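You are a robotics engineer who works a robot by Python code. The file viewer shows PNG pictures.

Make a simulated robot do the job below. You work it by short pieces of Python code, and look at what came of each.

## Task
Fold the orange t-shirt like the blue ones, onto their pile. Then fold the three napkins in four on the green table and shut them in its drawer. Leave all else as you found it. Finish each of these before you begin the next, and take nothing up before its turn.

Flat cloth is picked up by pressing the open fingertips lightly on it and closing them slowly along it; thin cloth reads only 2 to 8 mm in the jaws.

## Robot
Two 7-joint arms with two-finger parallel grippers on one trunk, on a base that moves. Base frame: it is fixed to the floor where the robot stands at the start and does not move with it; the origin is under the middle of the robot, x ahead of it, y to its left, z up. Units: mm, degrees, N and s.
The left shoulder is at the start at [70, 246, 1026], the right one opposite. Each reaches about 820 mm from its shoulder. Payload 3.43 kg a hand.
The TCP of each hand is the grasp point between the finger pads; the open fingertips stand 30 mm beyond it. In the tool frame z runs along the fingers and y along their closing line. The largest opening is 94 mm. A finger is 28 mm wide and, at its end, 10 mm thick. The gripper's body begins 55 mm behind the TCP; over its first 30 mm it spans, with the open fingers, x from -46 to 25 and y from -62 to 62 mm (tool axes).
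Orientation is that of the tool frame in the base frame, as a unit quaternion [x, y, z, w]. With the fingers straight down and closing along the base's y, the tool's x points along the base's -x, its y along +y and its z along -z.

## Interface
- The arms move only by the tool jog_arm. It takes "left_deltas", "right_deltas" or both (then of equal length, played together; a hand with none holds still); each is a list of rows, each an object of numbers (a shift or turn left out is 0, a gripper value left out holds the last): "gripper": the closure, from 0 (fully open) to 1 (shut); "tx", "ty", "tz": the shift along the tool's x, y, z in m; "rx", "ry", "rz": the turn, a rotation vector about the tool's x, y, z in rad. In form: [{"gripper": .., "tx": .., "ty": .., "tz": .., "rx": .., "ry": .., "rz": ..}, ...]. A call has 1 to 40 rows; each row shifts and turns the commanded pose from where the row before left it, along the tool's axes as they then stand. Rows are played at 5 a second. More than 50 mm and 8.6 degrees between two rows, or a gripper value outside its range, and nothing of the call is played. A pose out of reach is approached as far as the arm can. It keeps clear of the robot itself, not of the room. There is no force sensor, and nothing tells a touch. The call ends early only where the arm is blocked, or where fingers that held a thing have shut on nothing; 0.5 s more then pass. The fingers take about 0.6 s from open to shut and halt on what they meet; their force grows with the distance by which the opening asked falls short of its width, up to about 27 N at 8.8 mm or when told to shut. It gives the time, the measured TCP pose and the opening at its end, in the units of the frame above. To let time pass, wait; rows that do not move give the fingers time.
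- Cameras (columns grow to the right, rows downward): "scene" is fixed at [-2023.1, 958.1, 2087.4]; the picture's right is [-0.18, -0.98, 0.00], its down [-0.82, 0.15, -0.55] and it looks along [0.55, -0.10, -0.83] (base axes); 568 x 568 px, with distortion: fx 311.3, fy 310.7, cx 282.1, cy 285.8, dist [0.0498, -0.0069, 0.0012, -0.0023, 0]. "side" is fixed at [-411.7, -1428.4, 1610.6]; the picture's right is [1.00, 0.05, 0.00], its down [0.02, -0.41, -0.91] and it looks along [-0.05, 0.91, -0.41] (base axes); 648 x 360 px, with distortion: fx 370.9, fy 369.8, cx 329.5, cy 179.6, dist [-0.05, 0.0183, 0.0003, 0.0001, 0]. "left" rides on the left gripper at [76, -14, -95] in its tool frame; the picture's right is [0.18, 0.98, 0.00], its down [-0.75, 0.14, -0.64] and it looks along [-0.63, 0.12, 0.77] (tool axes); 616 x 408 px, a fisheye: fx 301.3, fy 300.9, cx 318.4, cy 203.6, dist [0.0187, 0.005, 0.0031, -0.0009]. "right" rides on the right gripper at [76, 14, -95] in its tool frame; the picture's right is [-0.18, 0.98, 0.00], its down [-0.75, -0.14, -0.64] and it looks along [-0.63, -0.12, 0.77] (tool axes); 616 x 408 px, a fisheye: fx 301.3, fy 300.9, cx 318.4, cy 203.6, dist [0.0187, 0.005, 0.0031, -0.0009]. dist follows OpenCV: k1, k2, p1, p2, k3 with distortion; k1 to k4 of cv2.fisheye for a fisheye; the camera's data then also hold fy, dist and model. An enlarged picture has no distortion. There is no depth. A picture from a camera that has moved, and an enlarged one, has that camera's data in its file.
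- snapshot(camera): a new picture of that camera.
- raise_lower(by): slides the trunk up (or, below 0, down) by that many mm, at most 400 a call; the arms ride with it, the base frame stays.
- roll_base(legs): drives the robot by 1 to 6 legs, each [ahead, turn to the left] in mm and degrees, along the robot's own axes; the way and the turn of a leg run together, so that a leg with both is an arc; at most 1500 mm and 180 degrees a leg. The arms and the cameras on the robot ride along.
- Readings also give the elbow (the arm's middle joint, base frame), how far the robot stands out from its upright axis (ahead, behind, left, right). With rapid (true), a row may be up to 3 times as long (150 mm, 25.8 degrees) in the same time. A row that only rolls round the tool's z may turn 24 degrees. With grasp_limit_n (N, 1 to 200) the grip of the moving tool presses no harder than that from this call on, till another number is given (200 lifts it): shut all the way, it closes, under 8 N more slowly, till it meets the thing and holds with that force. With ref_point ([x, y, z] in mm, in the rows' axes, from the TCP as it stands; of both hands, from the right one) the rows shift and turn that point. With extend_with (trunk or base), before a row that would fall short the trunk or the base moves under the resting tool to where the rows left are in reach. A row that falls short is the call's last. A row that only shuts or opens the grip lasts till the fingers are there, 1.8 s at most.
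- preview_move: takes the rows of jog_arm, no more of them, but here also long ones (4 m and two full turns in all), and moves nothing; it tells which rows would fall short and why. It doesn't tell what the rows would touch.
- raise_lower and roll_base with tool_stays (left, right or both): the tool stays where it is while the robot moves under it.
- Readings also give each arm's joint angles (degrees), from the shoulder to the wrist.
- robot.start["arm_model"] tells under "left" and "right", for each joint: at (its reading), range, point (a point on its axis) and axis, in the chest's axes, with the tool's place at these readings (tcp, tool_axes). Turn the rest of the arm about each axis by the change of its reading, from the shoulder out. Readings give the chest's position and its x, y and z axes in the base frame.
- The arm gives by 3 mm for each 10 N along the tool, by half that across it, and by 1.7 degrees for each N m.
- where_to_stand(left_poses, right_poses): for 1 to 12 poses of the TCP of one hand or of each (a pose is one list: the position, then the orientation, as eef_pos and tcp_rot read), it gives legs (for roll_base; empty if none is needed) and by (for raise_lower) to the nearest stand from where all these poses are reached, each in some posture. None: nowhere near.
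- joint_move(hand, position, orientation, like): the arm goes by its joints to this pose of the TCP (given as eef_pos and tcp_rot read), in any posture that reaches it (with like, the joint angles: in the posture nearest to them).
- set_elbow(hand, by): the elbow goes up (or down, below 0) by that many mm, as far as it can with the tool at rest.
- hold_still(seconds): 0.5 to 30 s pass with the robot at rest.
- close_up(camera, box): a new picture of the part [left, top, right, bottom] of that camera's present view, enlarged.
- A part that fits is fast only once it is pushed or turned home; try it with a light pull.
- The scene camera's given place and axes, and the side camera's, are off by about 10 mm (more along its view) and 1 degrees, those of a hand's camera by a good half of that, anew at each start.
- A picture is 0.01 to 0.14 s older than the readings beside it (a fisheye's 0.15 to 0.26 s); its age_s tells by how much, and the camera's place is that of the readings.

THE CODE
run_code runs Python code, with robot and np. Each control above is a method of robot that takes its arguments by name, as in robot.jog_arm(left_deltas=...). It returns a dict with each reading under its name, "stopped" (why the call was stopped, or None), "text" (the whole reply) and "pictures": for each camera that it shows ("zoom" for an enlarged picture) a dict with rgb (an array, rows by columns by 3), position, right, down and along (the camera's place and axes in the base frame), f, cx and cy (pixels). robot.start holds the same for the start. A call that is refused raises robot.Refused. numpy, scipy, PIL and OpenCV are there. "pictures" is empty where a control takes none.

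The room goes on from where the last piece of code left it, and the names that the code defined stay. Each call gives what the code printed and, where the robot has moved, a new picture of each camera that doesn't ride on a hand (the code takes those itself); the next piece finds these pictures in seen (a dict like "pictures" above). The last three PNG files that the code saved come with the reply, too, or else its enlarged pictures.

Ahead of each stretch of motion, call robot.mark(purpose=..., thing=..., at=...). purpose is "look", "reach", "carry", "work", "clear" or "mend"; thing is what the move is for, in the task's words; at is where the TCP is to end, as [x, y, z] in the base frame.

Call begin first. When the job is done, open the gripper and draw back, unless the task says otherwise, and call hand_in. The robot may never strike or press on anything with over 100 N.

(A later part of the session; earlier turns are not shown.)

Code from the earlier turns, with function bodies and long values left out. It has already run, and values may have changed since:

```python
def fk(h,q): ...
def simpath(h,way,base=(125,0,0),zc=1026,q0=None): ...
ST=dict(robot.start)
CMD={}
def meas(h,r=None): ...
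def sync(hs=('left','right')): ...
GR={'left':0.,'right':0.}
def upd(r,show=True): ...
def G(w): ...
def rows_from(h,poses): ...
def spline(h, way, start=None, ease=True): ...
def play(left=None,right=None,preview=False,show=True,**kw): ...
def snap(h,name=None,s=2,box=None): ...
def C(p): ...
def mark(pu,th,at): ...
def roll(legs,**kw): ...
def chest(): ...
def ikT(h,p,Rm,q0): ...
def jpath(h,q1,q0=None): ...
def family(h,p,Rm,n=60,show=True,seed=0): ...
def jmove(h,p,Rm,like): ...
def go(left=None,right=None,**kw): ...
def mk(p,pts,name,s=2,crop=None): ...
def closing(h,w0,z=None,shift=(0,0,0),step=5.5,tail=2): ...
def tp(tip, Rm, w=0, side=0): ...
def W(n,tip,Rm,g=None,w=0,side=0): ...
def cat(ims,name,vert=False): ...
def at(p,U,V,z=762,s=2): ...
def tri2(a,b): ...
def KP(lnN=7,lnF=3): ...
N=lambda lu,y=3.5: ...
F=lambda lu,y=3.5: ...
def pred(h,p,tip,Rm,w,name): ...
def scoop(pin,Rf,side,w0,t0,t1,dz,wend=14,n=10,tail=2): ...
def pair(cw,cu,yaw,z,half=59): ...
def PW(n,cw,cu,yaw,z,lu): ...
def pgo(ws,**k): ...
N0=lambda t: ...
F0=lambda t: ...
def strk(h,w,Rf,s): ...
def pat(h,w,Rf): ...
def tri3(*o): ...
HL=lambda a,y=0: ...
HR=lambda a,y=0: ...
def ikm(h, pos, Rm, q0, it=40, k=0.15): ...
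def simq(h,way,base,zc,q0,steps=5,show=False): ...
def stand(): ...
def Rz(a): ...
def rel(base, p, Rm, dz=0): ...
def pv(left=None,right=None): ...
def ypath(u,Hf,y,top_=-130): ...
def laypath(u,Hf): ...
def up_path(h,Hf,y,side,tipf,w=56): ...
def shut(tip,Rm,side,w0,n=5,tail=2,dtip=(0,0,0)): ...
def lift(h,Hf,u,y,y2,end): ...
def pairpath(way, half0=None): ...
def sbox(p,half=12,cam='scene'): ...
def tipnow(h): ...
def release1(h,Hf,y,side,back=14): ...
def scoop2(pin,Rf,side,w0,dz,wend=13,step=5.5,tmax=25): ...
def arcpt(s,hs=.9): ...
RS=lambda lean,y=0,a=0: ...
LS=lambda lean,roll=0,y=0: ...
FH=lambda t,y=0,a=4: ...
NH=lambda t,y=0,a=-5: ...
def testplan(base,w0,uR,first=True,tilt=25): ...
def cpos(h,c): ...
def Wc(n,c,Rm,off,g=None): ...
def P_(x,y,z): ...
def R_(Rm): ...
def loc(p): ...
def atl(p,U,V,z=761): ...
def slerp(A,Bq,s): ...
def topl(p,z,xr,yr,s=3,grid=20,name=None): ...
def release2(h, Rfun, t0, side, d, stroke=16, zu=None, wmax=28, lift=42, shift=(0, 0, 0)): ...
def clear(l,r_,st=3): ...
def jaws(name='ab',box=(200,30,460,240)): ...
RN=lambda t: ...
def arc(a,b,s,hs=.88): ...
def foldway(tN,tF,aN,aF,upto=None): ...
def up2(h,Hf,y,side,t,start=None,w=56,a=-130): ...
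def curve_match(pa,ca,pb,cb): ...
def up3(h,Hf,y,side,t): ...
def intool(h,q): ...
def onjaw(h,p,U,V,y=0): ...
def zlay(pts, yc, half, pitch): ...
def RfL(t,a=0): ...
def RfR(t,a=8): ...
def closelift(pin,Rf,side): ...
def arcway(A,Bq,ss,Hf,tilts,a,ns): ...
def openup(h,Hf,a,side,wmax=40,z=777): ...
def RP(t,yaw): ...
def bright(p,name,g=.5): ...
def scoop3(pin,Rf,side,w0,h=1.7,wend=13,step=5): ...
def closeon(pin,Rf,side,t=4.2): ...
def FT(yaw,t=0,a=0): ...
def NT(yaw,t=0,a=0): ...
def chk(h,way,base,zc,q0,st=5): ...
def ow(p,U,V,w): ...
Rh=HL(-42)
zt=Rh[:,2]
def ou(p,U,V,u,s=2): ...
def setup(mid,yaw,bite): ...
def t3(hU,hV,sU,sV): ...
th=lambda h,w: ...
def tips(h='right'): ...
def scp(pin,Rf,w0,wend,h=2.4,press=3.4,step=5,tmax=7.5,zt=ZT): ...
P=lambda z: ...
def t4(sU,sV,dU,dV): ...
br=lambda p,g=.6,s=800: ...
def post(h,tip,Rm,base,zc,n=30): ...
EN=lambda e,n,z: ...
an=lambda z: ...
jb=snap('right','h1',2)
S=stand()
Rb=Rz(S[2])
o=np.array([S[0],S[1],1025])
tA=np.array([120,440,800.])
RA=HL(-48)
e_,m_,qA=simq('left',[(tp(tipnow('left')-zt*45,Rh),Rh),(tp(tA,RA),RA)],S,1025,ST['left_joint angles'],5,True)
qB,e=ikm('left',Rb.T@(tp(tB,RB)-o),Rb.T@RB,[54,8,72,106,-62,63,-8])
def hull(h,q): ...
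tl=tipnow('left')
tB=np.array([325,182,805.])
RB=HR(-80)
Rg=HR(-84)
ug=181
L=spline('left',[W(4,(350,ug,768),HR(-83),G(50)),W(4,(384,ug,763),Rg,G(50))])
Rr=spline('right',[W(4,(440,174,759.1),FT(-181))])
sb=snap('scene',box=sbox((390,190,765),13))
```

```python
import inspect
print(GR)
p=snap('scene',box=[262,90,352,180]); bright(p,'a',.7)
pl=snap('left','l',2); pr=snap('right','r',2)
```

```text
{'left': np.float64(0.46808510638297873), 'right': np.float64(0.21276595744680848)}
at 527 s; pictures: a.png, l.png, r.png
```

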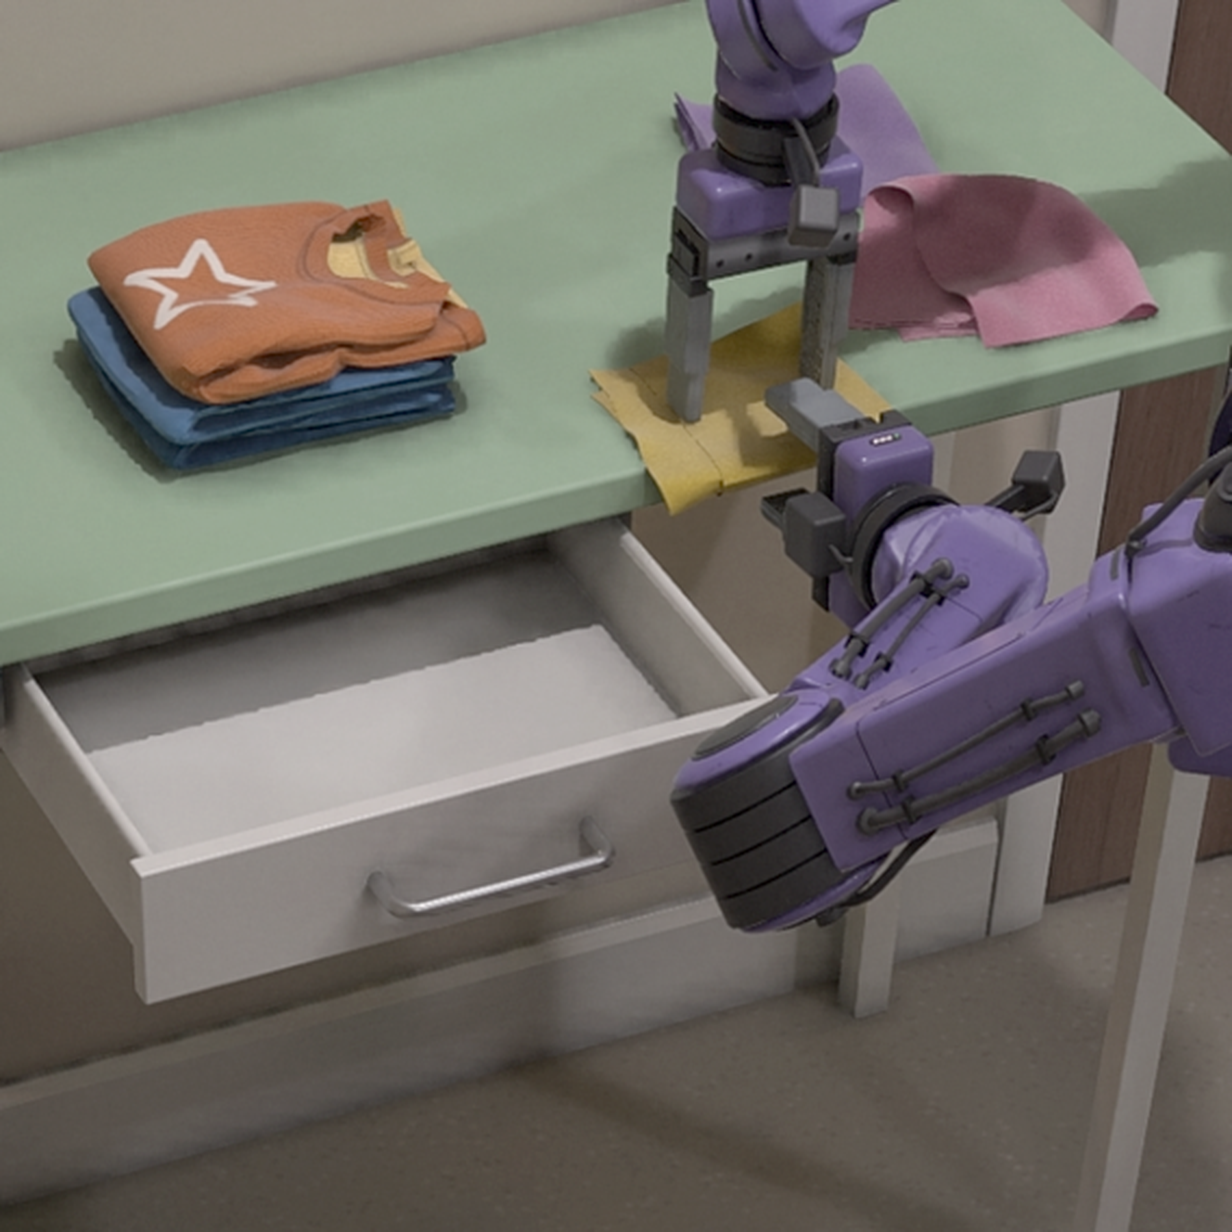

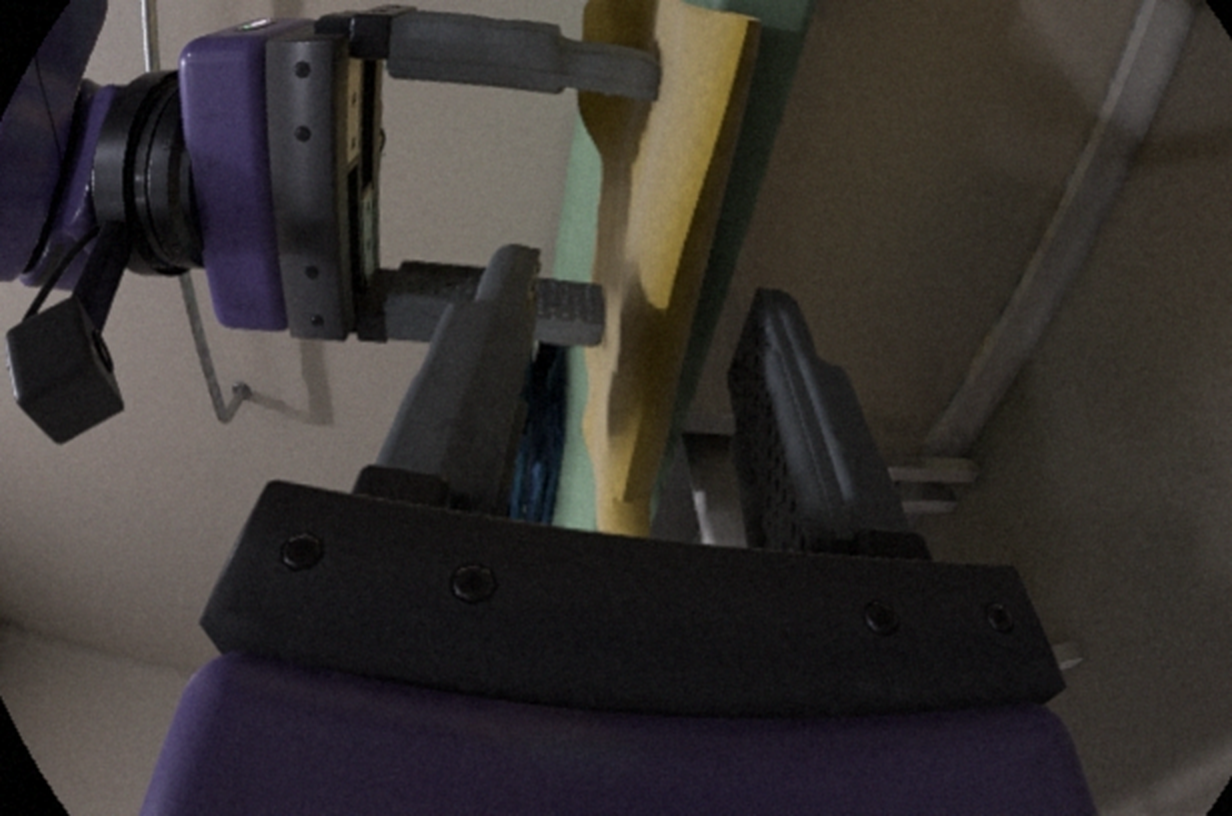

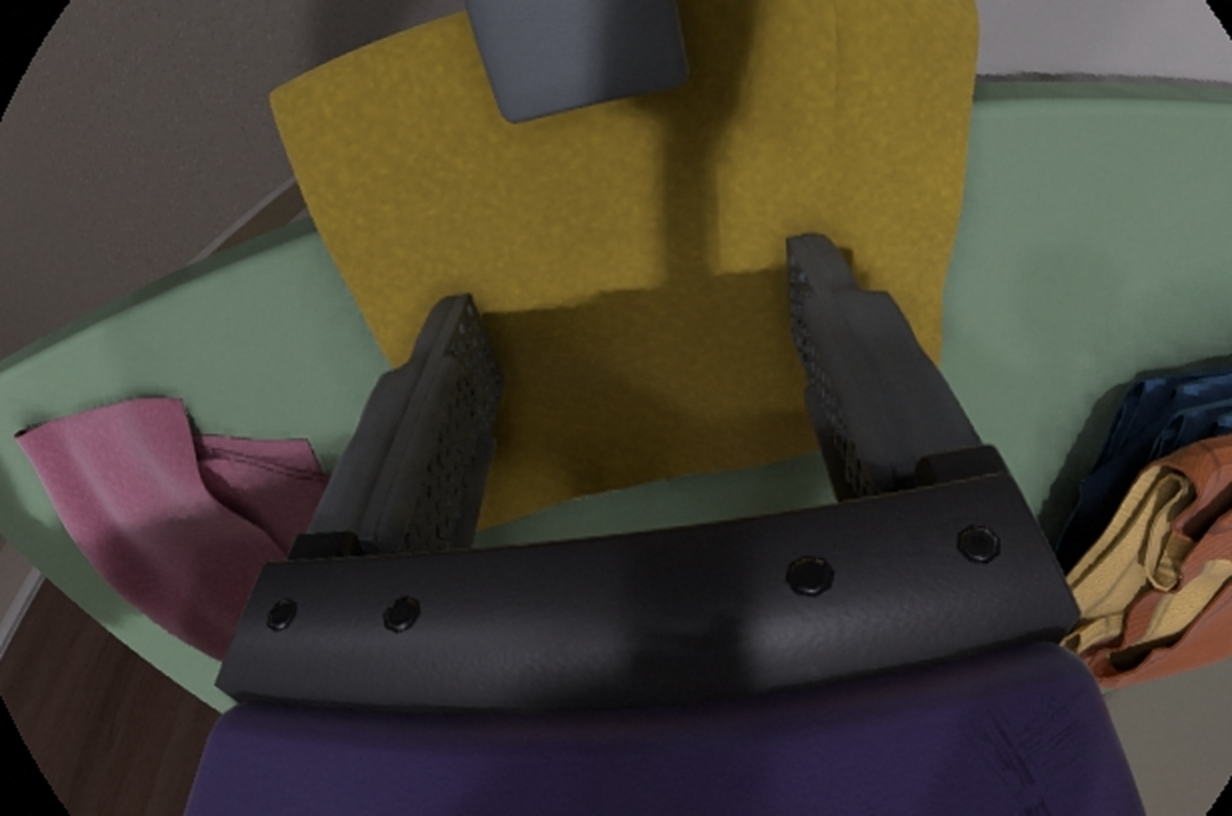

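```python
mark('reach','yellow napkin',tp([392,181,762.5],HL(0)*0+HR(-84)))
R1=HR(-84)
L=spline('left',[W(2,[392,181,762.5],R1,G(36)),W(4,[392,181,762.5],R1,1.0)])
L+= [L[-1]]*2
r=go(L,None)
print(tips('left'))
pl=snap('left','l',2); pr=snap('right','r',2)
```

```text
t 534.4 stopped None base [-60.1  28.4] 54.0 chest z 1024.8
  left [362.3 180.9 765.7] err [ 0.1 -0.1  0.1] 0.1 w 7.0 q [56, 1, 75, 96, -51, 56, -8] elb [-61. 410. 857.]
  right [439.6 175.7 793. ] err [-0.4  1.7  3.9] 0.7 w 74.2 q [81, 80, 92, 123, -64, -102, 130] elb [ 451. -160. 1013.]
(array([392.5, 180.9, 766.1]), array([391.2, 180.9, 754.1]))
at 534 s; pictures: scene, side, l.png, r.png
```

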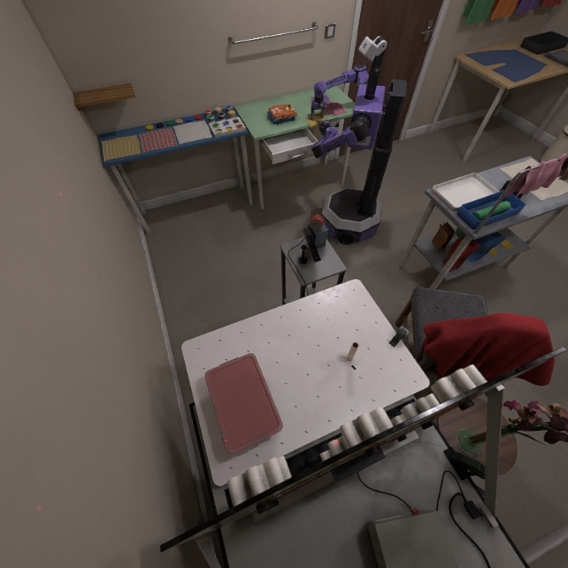

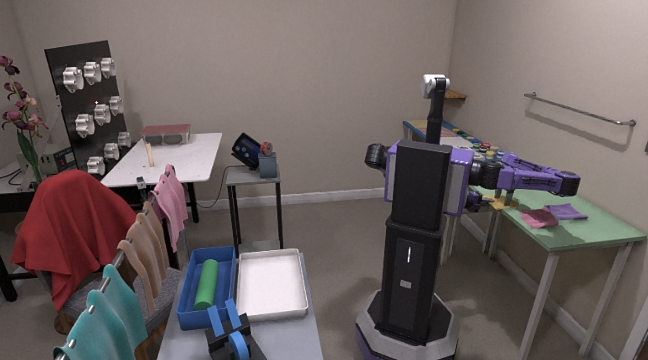

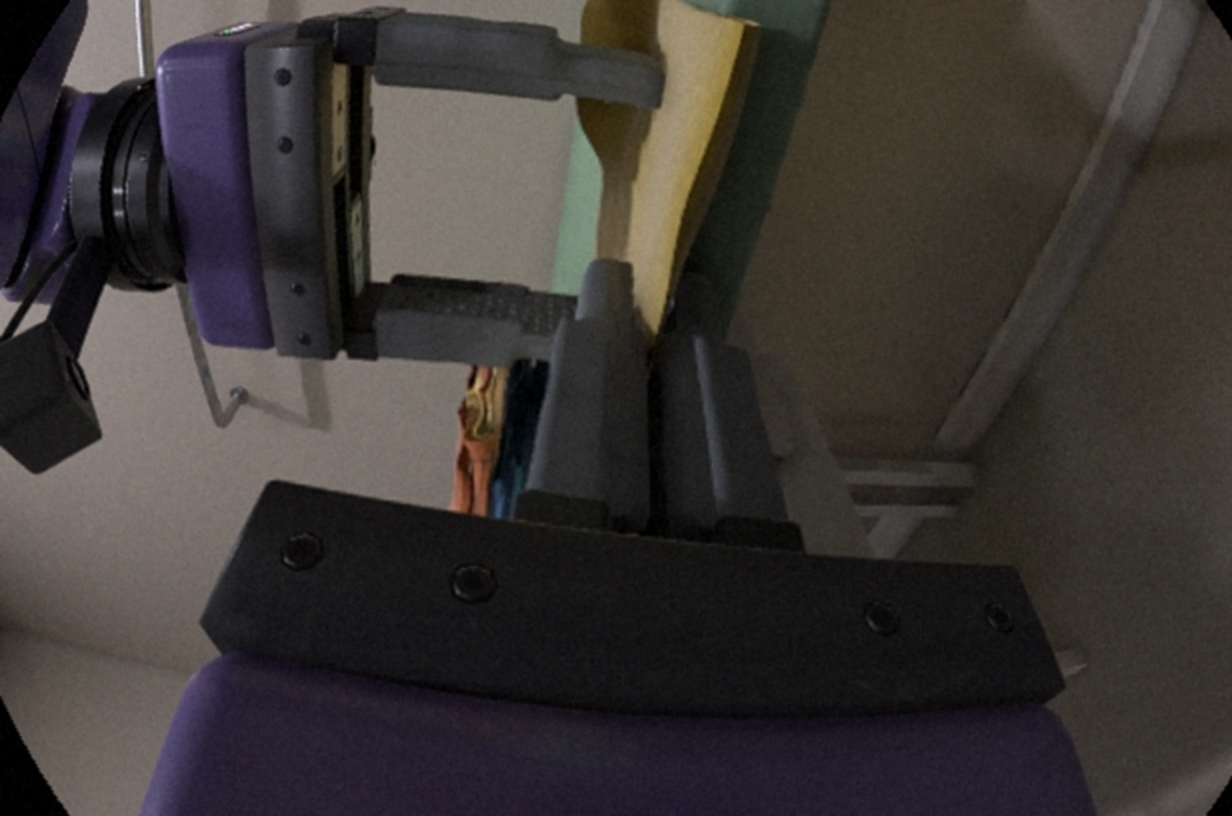

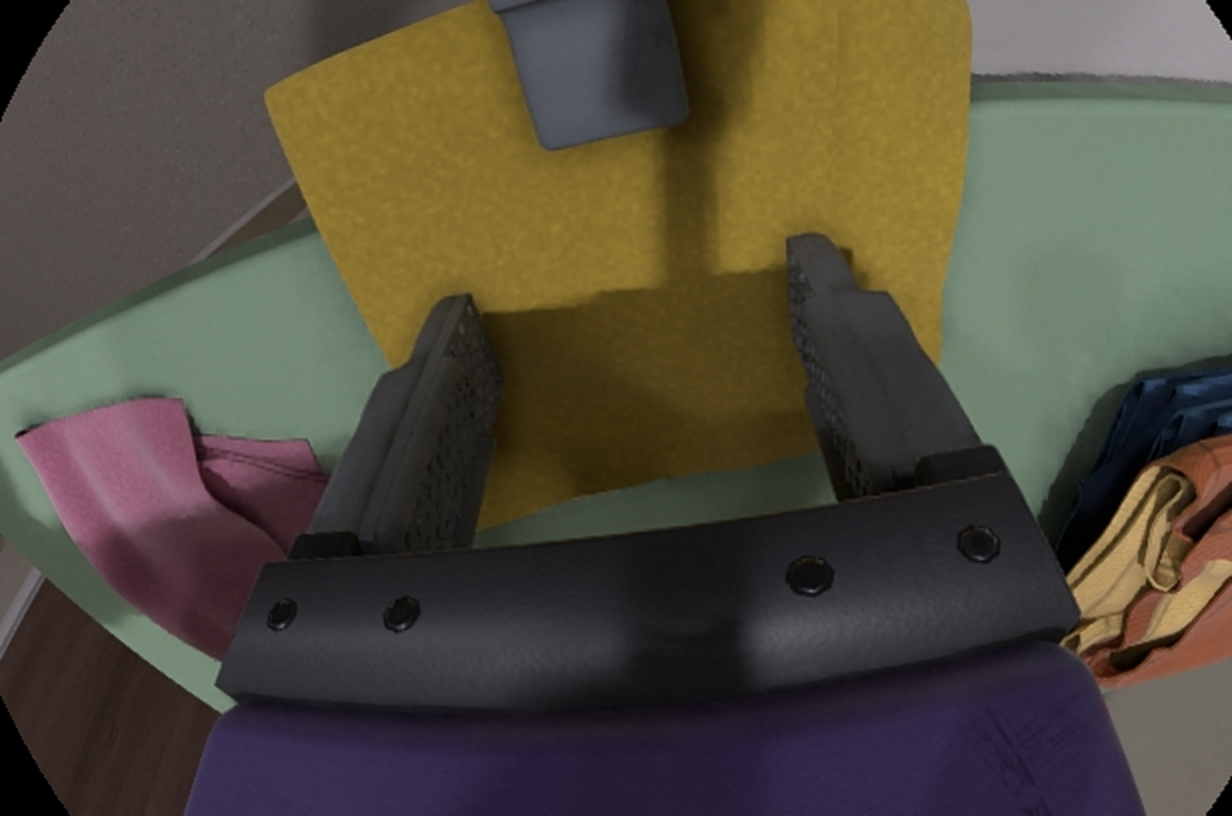

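```python
Lw=[W(2,[392,181,762.5],HR(-84)),W(4,[364,190,772],HR(-62)),W(4,[358,290,776],HR(-52)),W(9,[358,538,776],HR(-42))]
L=spline('left',Lw)
Rw=[W(2,[440,174,790],FT(-181)),W(4,[480,160,850],FT(-166)),W(13,[670,30,860],FT(-96))]
Rr=spline('right',Rw)
print(simq('left',[(w[1],w[2]) for w in Lw],stand(),1025,ST['left_joint angles'],5,True))
print(simq('right',[(w[1],w[2]) for w in Rw],stand(),1025,ST['right_joint angles'],5,True))
r=play(L,Rr,preview=True)
for p_,R_,g_ in L[:11]:
    loc=np.array([(x,y,z) for x in(-46,25) for y in(-62,62) for z in(-55,-110)])
    P_=p_+loc@R_.T
    print((p_+30*R_[:,2]).round(), 'umax',P_[:,1].max().round(),'zmin',P_[:,2].min().round())
```

```text
left [362. 181. 766.] err 0.0 [ 56.   2.  75.  96. -51.  56.  -8.] marg 25.0 2 elbow [-62. 409. 857.] wrist [173. 181. 786.]
left [338. 190. 786.] err 0.0 [ 72.   3.  77. 108. -10.  65. -29.] marg 26.0 2 elbow [-45. 443. 928.] wrist [170. 190. 875.]
left [334. 290. 794.] err 0.0 [ 81.  14.  79. 106.  18.  54. -41.] marg 37.0 2 elbow [-83. 483. 975.] wrist [185. 290. 911.]
left [338. 538. 798.] err 0.0 [  88.   21.   78.   74.   83.   41. -103.] marg 44.0 2 elbow [-115.  502. 1011.] wrist [211. 538. 939.]
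(np.float64(0.04763169274233965), np.float64(24.612226086785054), array([  88.5,   21. ,   77.8,   73.9,   82.9,   41.1, -102.6]))
right [440. 174. 820.] err 0.1 [  90.   80.   88.  124.  -58. -106.  132.] marg 20.0 4 elbow [ 453. -161. 1023.] wrist [ 440.  174. 1010.]
right [480. 160. 880.] err 0.0 [  97.   82.   90.  118.  -46. -118.  116.] marg 26.0 4 elbow [ 449. -172. 1034.] wrist [ 480.  160. 1070.]
right [670.  30. 890.] err 0.0 [  97.   89.   92.   85.  -48. -122.    8.] marg 42.0 6 elbow [ 434. -203. 1030.] wrist [ 670.   30. 1080.]
(np.float64(0.10063928268724588), np.float64(20.458921805810178), array([  96.8,   89.3,   91.9,   85.1,  -48.4, -122.3,    8. ]))
left_deltas 19 rows, max 34.2 5.5
right_deltas 19 rows, max 22.2 5.4
every row is in reach
[392. 181. 762.] umax 227.0 zmin 710.0
[392. 181. 762.] umax 227.0 zmin 710.0
[388. 182. 762.] umax 228.0 zmin 718.0
[379. 183. 766.] umax 229.0 zmin 731.0
[370. 186. 770.] umax 232.0 zmin 745.0
[364. 190. 772.] umax 236.0 zmin 757.0
[362. 203. 774.] umax 249.0 zmin 763.0
[360. 229. 775.] umax 275.0 zmin 769.0
[359. 260. 776.] umax 306.0 zmin 775.0
[358. 290. 776.] umax 336.0 zmin 779.0
[358. 318. 776.] umax 364.0 zmin 782.0
at 534 s; pictures: scene, side
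```

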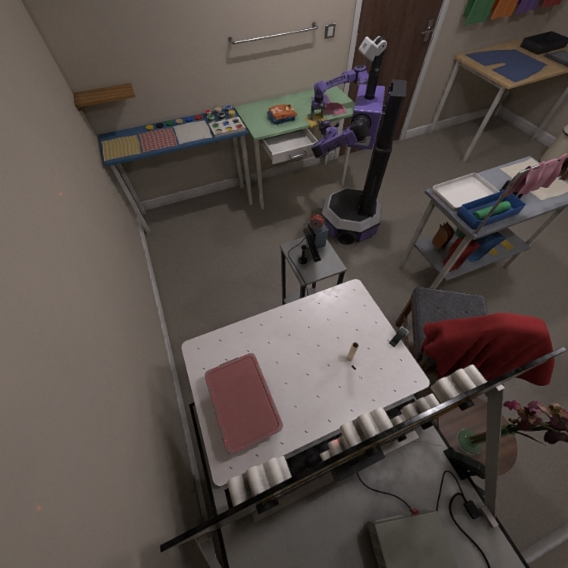

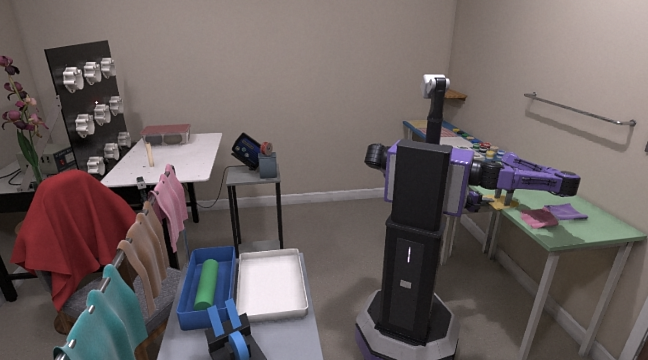

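```python
Lw=[W(2,[392,181,762.5],HR(-84)),W(4,[365,188,772],HR(-64)),W(5,[360,290,779],HR(-58)),W(10,[360,538,780],HR(-52))]
L=spline('left',Lw)
print(simq('left',[(w[1],w[2]) for w in Lw],stand(),1025,ST['left_joint angles'],5,False))
mark('carry','yellow napkin',Lw[-1][1])
r=go(L,Rr)
p=snap('scene',box=[262,90,352,180]); bright(p,'a',.7)
pl=snap('left','l',2); pr=snap('right','r',2)
```

```text
(np.float64(0.17748901504563483), np.float64(24.612226086785054), array([ 94.1,  23. ,  65.8,  78.8,  95.1,  19.3, -96.6]))
t 539.3 stopped None base [-60.1  28.4] 54.0 chest z 1026.6
  left [335.8 538.3 798.2] err [-0.5  0.3 -0.3] 0.3 w 7.0 q [93, 24, 67, 79, 92, 20, -95] elb [-129.  509. 1029.]
  right [669.8  29.6 889.4] err [-0.2 -0.4 -0.6] 1.3 w 74.2 q [93, 90, 96, 85, -49, -120, 6] elb [ 431. -205. 1031.]
at 539 s; pictures: scene, side, a.png, l.png, r.png
```

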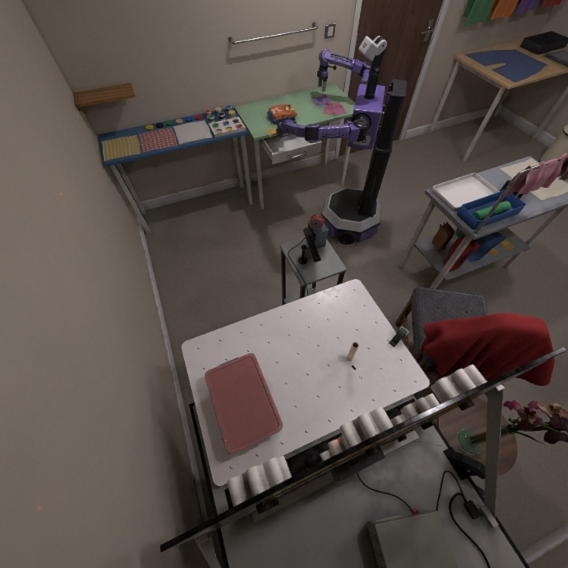

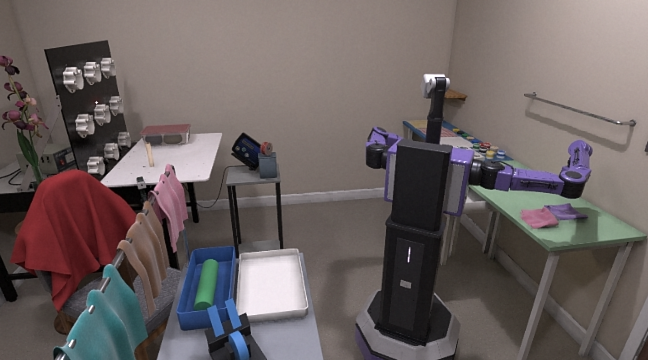

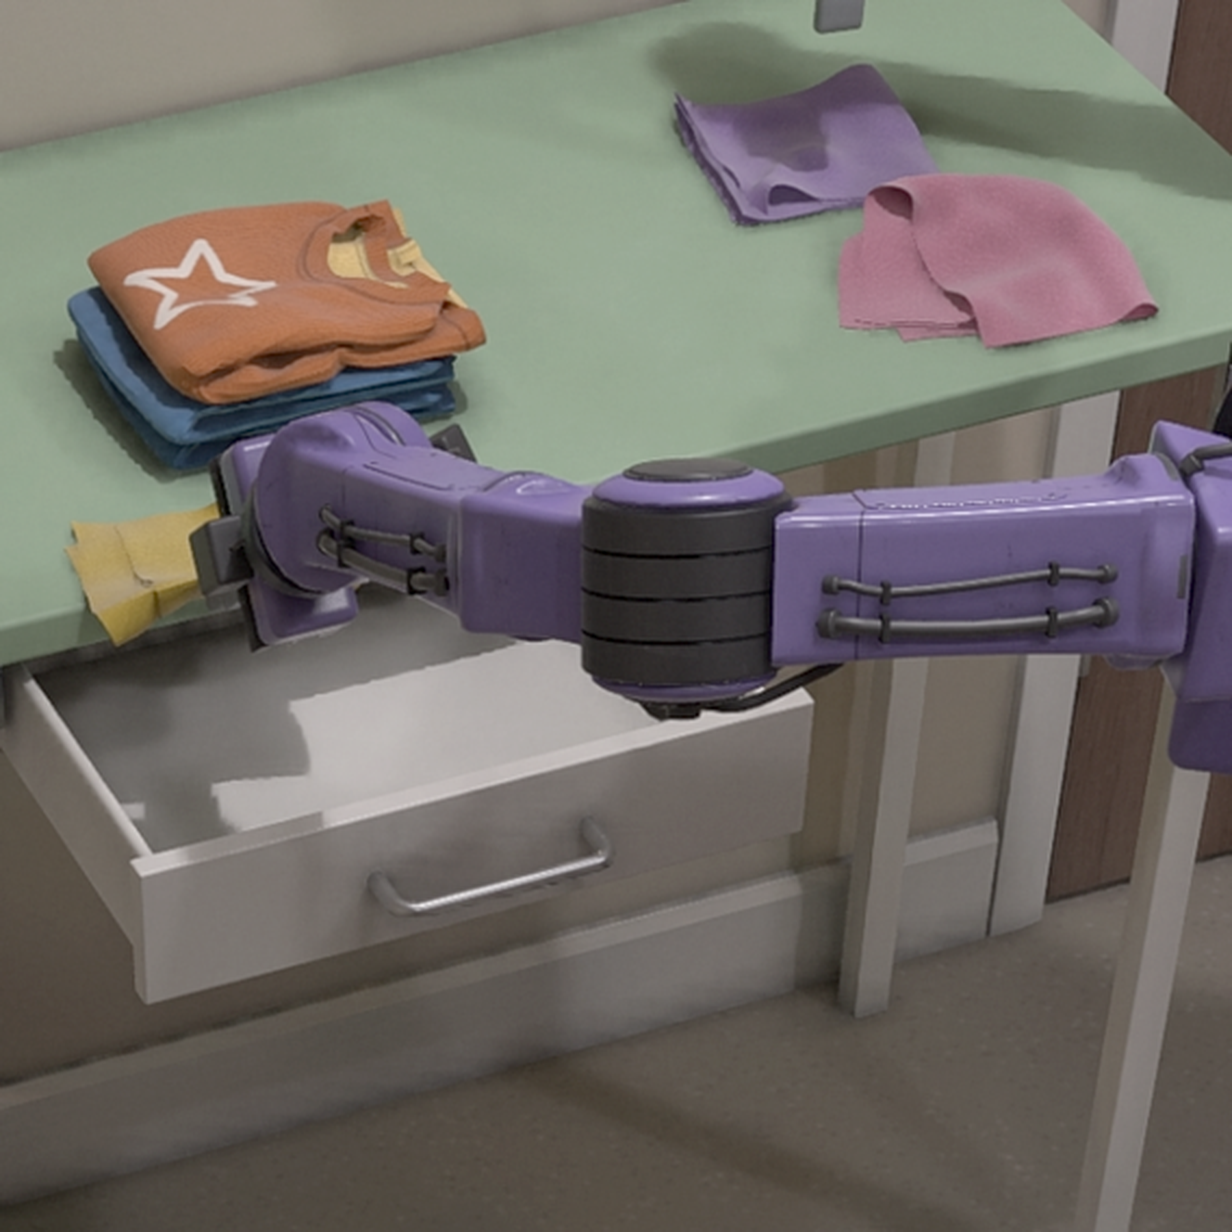

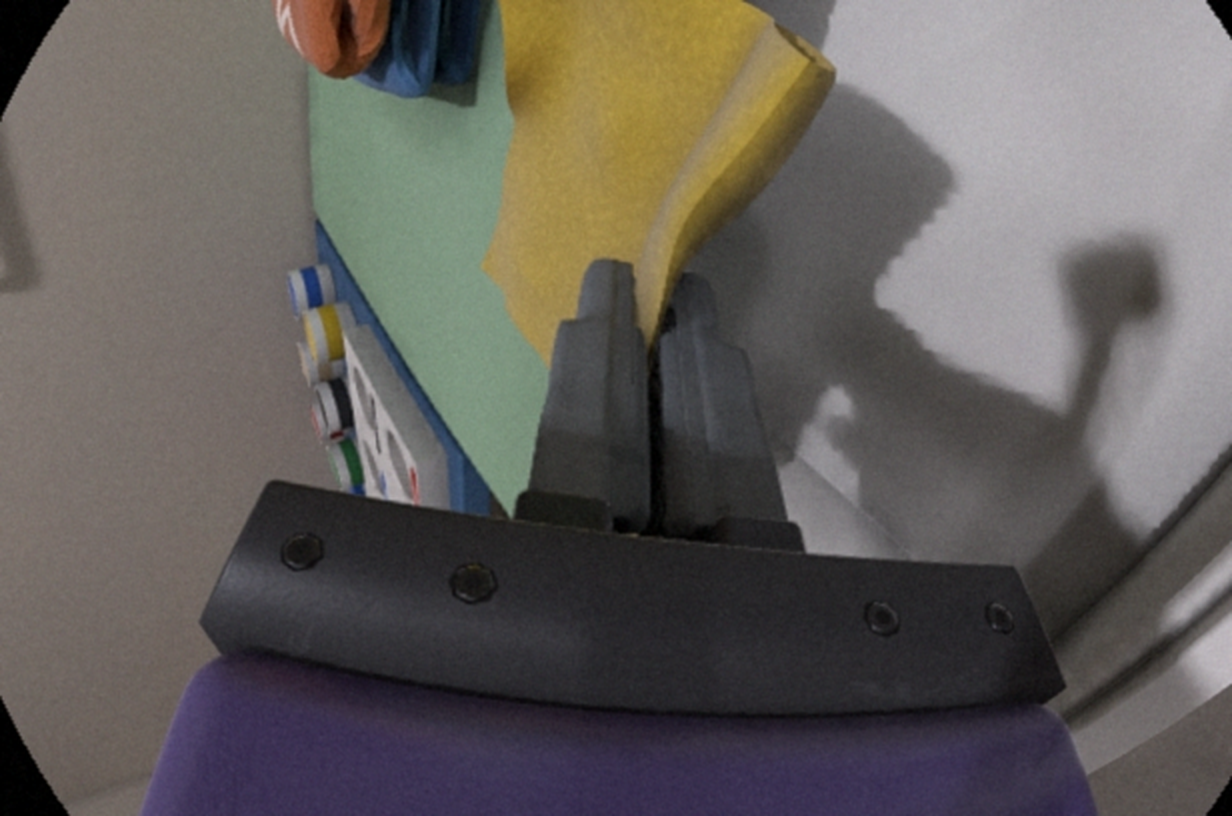

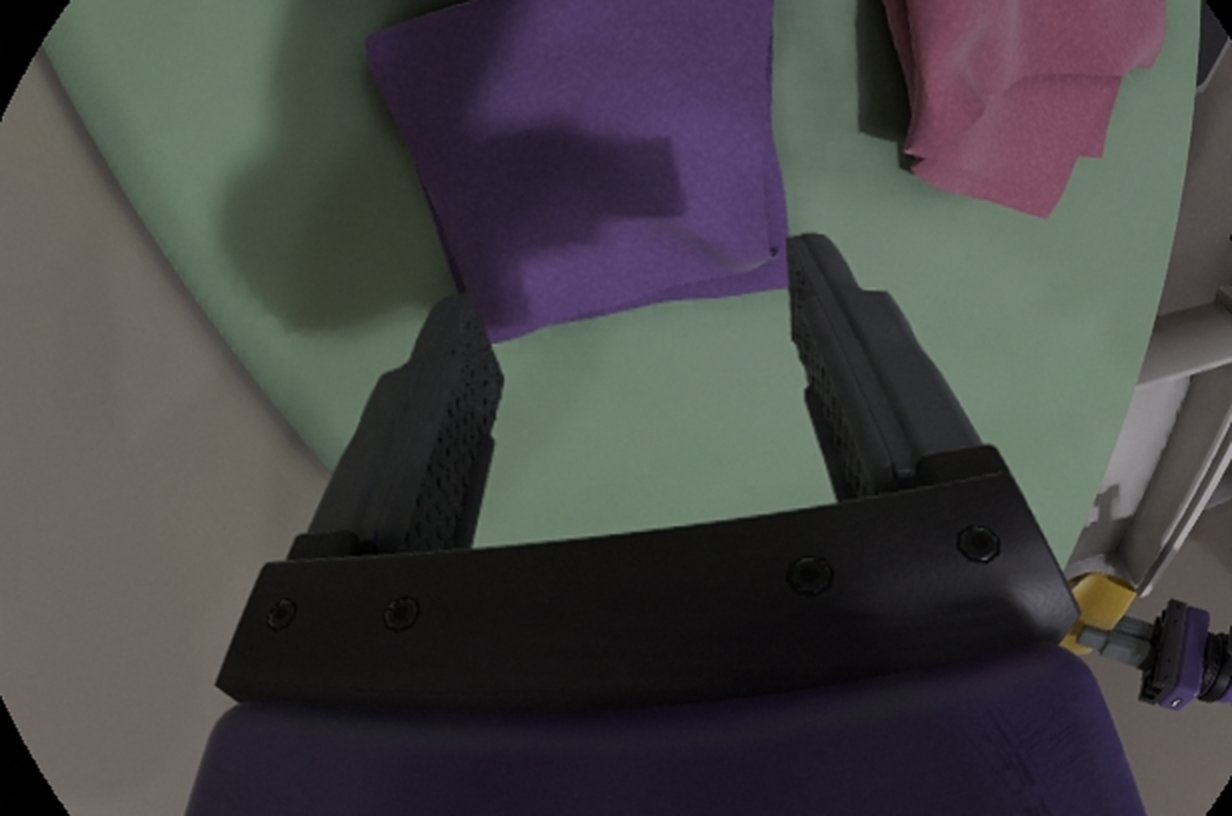

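```python
k=1232/568
print(at(p,65,548,763,k),at(p,72,523,765,k),at(p,118,648,755,k))
print('rim',at(p,30,680,720,k),at(p,140,853,720,k))
Lw=[W(3,[352,536,748],HR(-38)),W(3,[332,534,706],HR(-22)),W(3,[295,534,676],HR(-14)),W(3,[268,534,668],HR(-10))]
L=spline('left',Lw)
print(simq('left',[(w[1],w[2]) for w in Lw],stand(),1025,ST['left_joint angles'],5,True))
for p_,R_,g_ in L:
    loc=np.array([(0,y,z) for y in(-62,62) for z in(-55,-110)]+[(0,-12,30),(0,12,30),(0,-30,-20),(0,30,-20)])
    P_=p_+loc@R_.T
    print((p_+30*R_[:,2]).round(), P_[:,[0,2]].round().tolist())
r=play(L,None,preview=True)
```

```text
[452.9 598.2 763. ] [471.9 586.5 765. ] [360.5 603.  755. ]
rim [406.7 639.8 720. ] [227.9 644.3 720. ]
left [334. 536. 772.] err 0.0 [  94.   17.   65.   71.   96.   36. -104.] marg 40.0 2 elbow [ -97.  494. 1035.] wrist [217. 536. 921.]
left [321. 534. 734.] err 0.0 [  91.    9.   65.   60.   92.   56. -112.] marg 32.0 2 elbow [ -62.  475. 1020.] wrist [250. 534. 910.]
left [288. 534. 705.] err 0.1 [  90.    9.   63.   61.   89.   62. -113.] marg 32.0 2 elbow [ -65.  477. 1014.] wrist [242. 534. 890.]
left [263. 534. 698.] err 0.0 [  92.   11.   61.   65.   88.   64. -112.] marg 34.0 2 elbow [ -73.  482. 1020.] wrist [230. 534. 885.]
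(np.float64(0.09637282145957504), np.float64(31.949080989368838), array([  91.7,   11.3,   60.8,   64.7,   88.4,   64.4, -112.3]))
[358. 538. 772.] [[338.0, 875.0], [297.0, 913.0], [254.0, 784.0], [213.0, 822.0], [366.0, 781.0], [350.0, 763.0], [342.0, 828.0], [301.0, 784.0]]
[355. 537. 761.] [[343.0, 865.0], [306.0, 906.0], [252.0, 781.0], [215.0, 821.0], [364.0, 769.0], [346.0, 752.0], [343.0, 818.0], [299.0, 777.0]]
[352. 536. 748.] [[349.0, 853.0], [315.0, 896.0], [251.0, 777.0], [217.0, 820.0], [361.0, 755.0], [343.0, 741.0], [345.0, 806.0], [298.0, 769.0]]
[347. 535. 734.] [[353.0, 839.0], [324.0, 886.0], [249.0, 772.0], [219.0, 819.0], [357.0, 741.0], [337.0, 728.0], [345.0, 793.0], [295.0, 760.0]]
[340. 534. 719.] [[356.0, 823.0], [331.0, 872.0], [246.0, 767.0], [221.0, 815.0], [351.0, 725.0], [330.0, 714.0], [344.0, 778.0], [291.0, 750.0]]
[332. 534. 706.] [[358.0, 808.0], [337.0, 859.0], [243.0, 762.0], [222.0, 813.0], [343.0, 710.0], [321.0, 702.0], [341.0, 764.0], [285.0, 741.0]]
[322. 534. 694.] [[352.0, 795.0], [334.0, 847.0], [235.0, 754.0], [217.0, 806.0], [333.0, 698.0], [310.0, 690.0], [333.0, 751.0], [277.0, 731.0]]
[308. 534. 683.] [[343.0, 782.0], [327.0, 835.0], [224.0, 747.0], [208.0, 800.0], [319.0, 687.0], [296.0, 680.0], [322.0, 740.0], [265.0, 722.0]]
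[295. 534. 676.] [[335.0, 773.0], [321.0, 827.0], [214.0, 743.0], [201.0, 797.0], [307.0, 679.0], [283.0, 673.0], [312.0, 732.0], [254.0, 717.0]]
[284. 534. 672.] [[326.0, 769.0], [314.0, 822.0], [205.0, 741.0], [193.0, 795.0], [296.0, 675.0], [272.0, 669.0], [302.0, 727.0], [244.0, 714.0]]
[274. 534. 669.] [[318.0, 765.0], [307.0, 819.0], [196.0, 740.0], [186.0, 794.0], [286.0, 672.0], [262.0, 667.0], [293.0, 724.0], [235.0, 712.0]]
[268. 534. 668.] [[314.0, 762.0], [305.0, 817.0], [192.0, 741.0], [183.0, 795.0], [280.0, 670.0], [256.0, 666.0], [289.0, 722.0], [230.0, 712.0]]
left_deltas 12 rows, max 16.3 5.3
every row is in reach
at 539 s; pictures: scene, side
```

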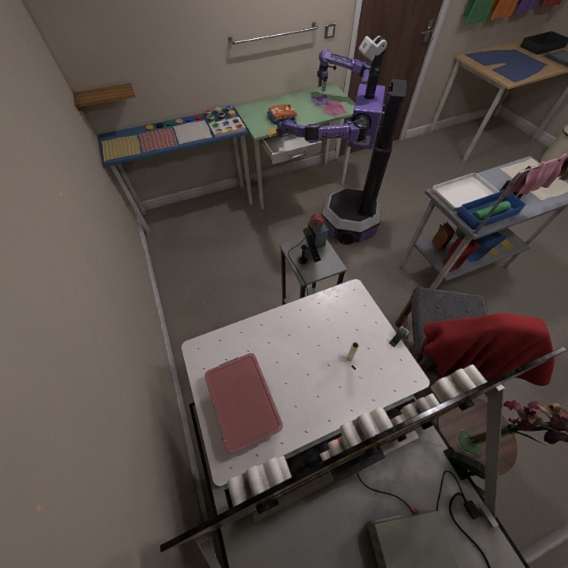

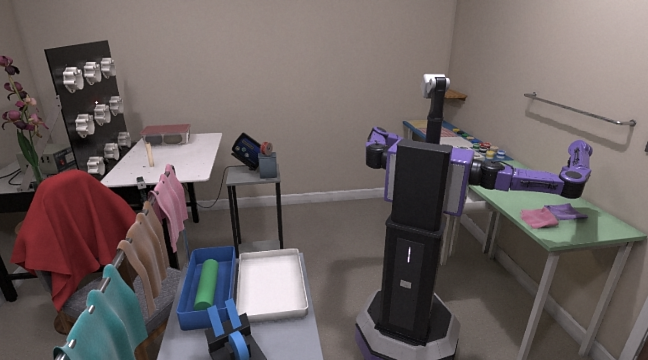

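```python
Lw=[W(3,[352,544,748],HR(-38)),W(3,[333,549,706],HR(-21)),W(3,[298,550,677],HR(-12)),W(3,[270,550,670],HR(-8))]
L=spline('left',Lw)
mark('carry','yellow napkin',Lw[-1][1])
r=go(L,None)
p=snap('scene',box=[262,90,352,180]); bright(p,'a',.7)
pl=snap('left','l',2)
```

```text
t 542.4 stopped None base [-60.1  28.4] 54.0 chest z 1026.6
  left [265.7 550.  699.9] err [-0.1 -0.   0.2] 0.2 w 7.0 q [93, 7, 56, 58, 96, 65, -118] elb [ -57.  475. 1027.]
  right [669.9  29.8 889.3] err [-0.1 -0.2 -0.7] 1.3 w 74.2 q [93, 90, 96, 85, -49, -120, 6] elb [ 431. -205. 1031.]
at 542 s; pictures: scene, side, a.png, l.png
```

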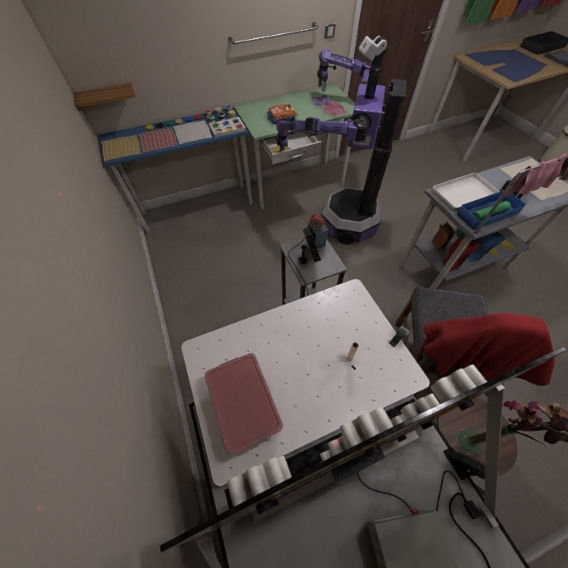

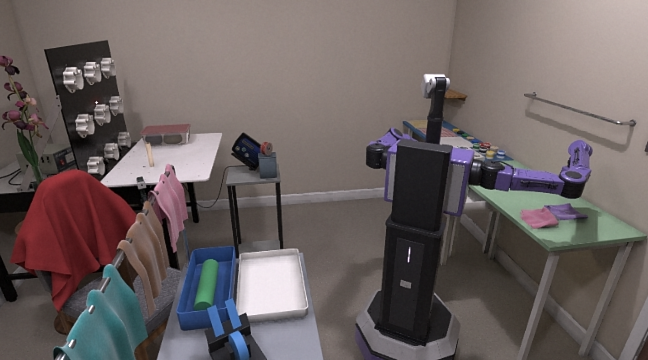

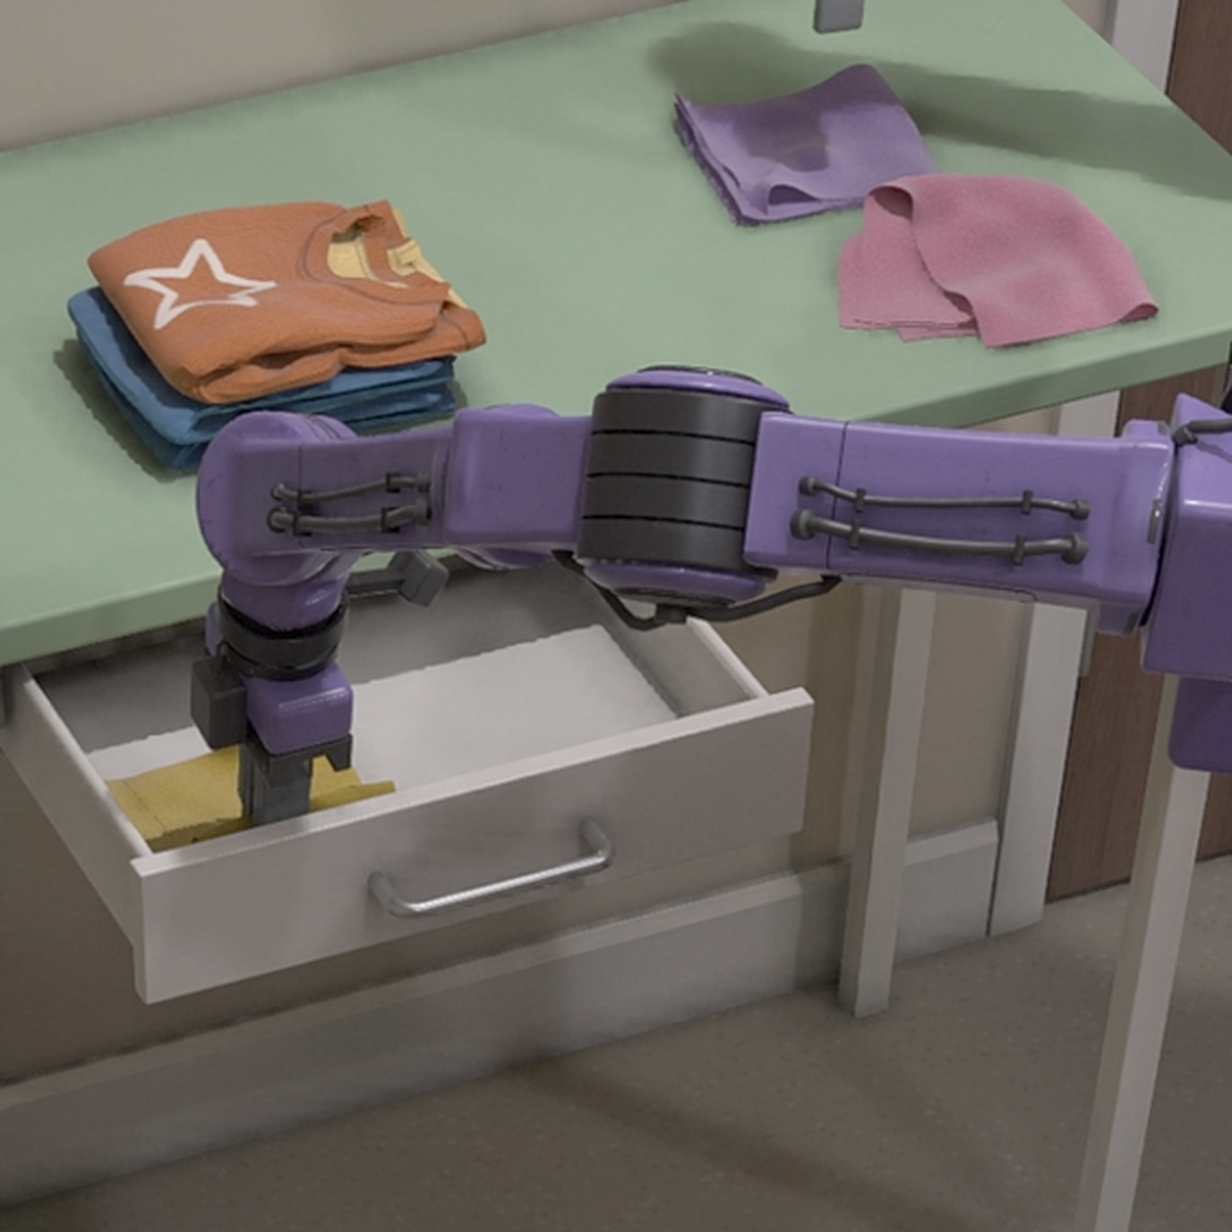

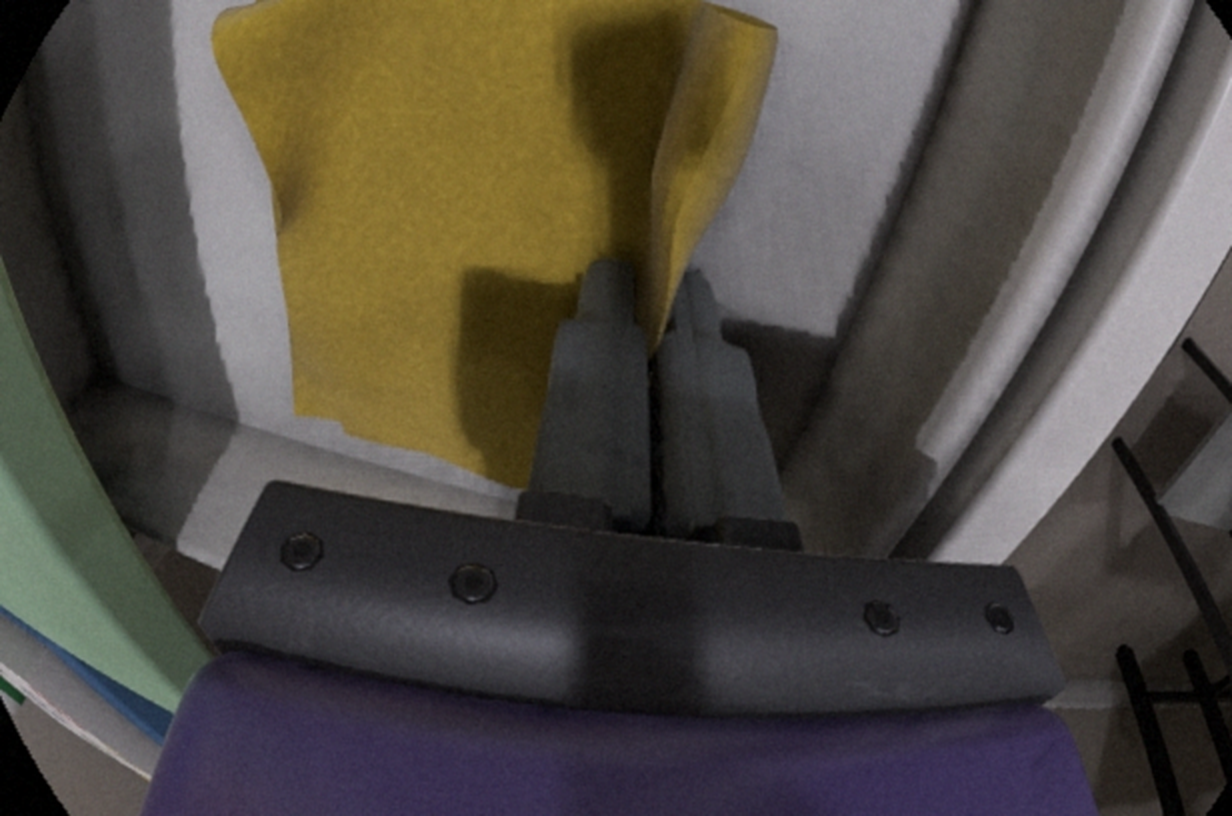

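```python
Lw=[W(3,[263,550,672],HR(-7),G(32)),W(3,[256,550,702],HR(-7),G(32)),W(4,[285,520,770],HR(-18),G(40))]
L=spline('left',Lw)
mark('clear','yellow napkin',Lw[-1][1])
r=go(L,None)
p=snap('scene',box=[262,90,352,180]); bright(p,'a',.7)
pl=snap('left','l',2)
```

```text
t 545.2 stopped None base [-60.1  28.4] 54.0 chest z 1026.8
  left [275.8 520.5 798.5] err [ 0.1  0.5 -0. ] 0.1 w 40.6 q [106, 16, 59, 78, 96, 60, -106] elb [ -98.  490. 1089.]
  right [669.7  29.6 889.4] err [-0.3 -0.4 -0.6] 1.3 w 74.2 q [93, 90, 96, 85, -49, -120, 6] elb [ 431. -205. 1031.]
at 545 s; pictures: scene, side, a.png, l.png
```

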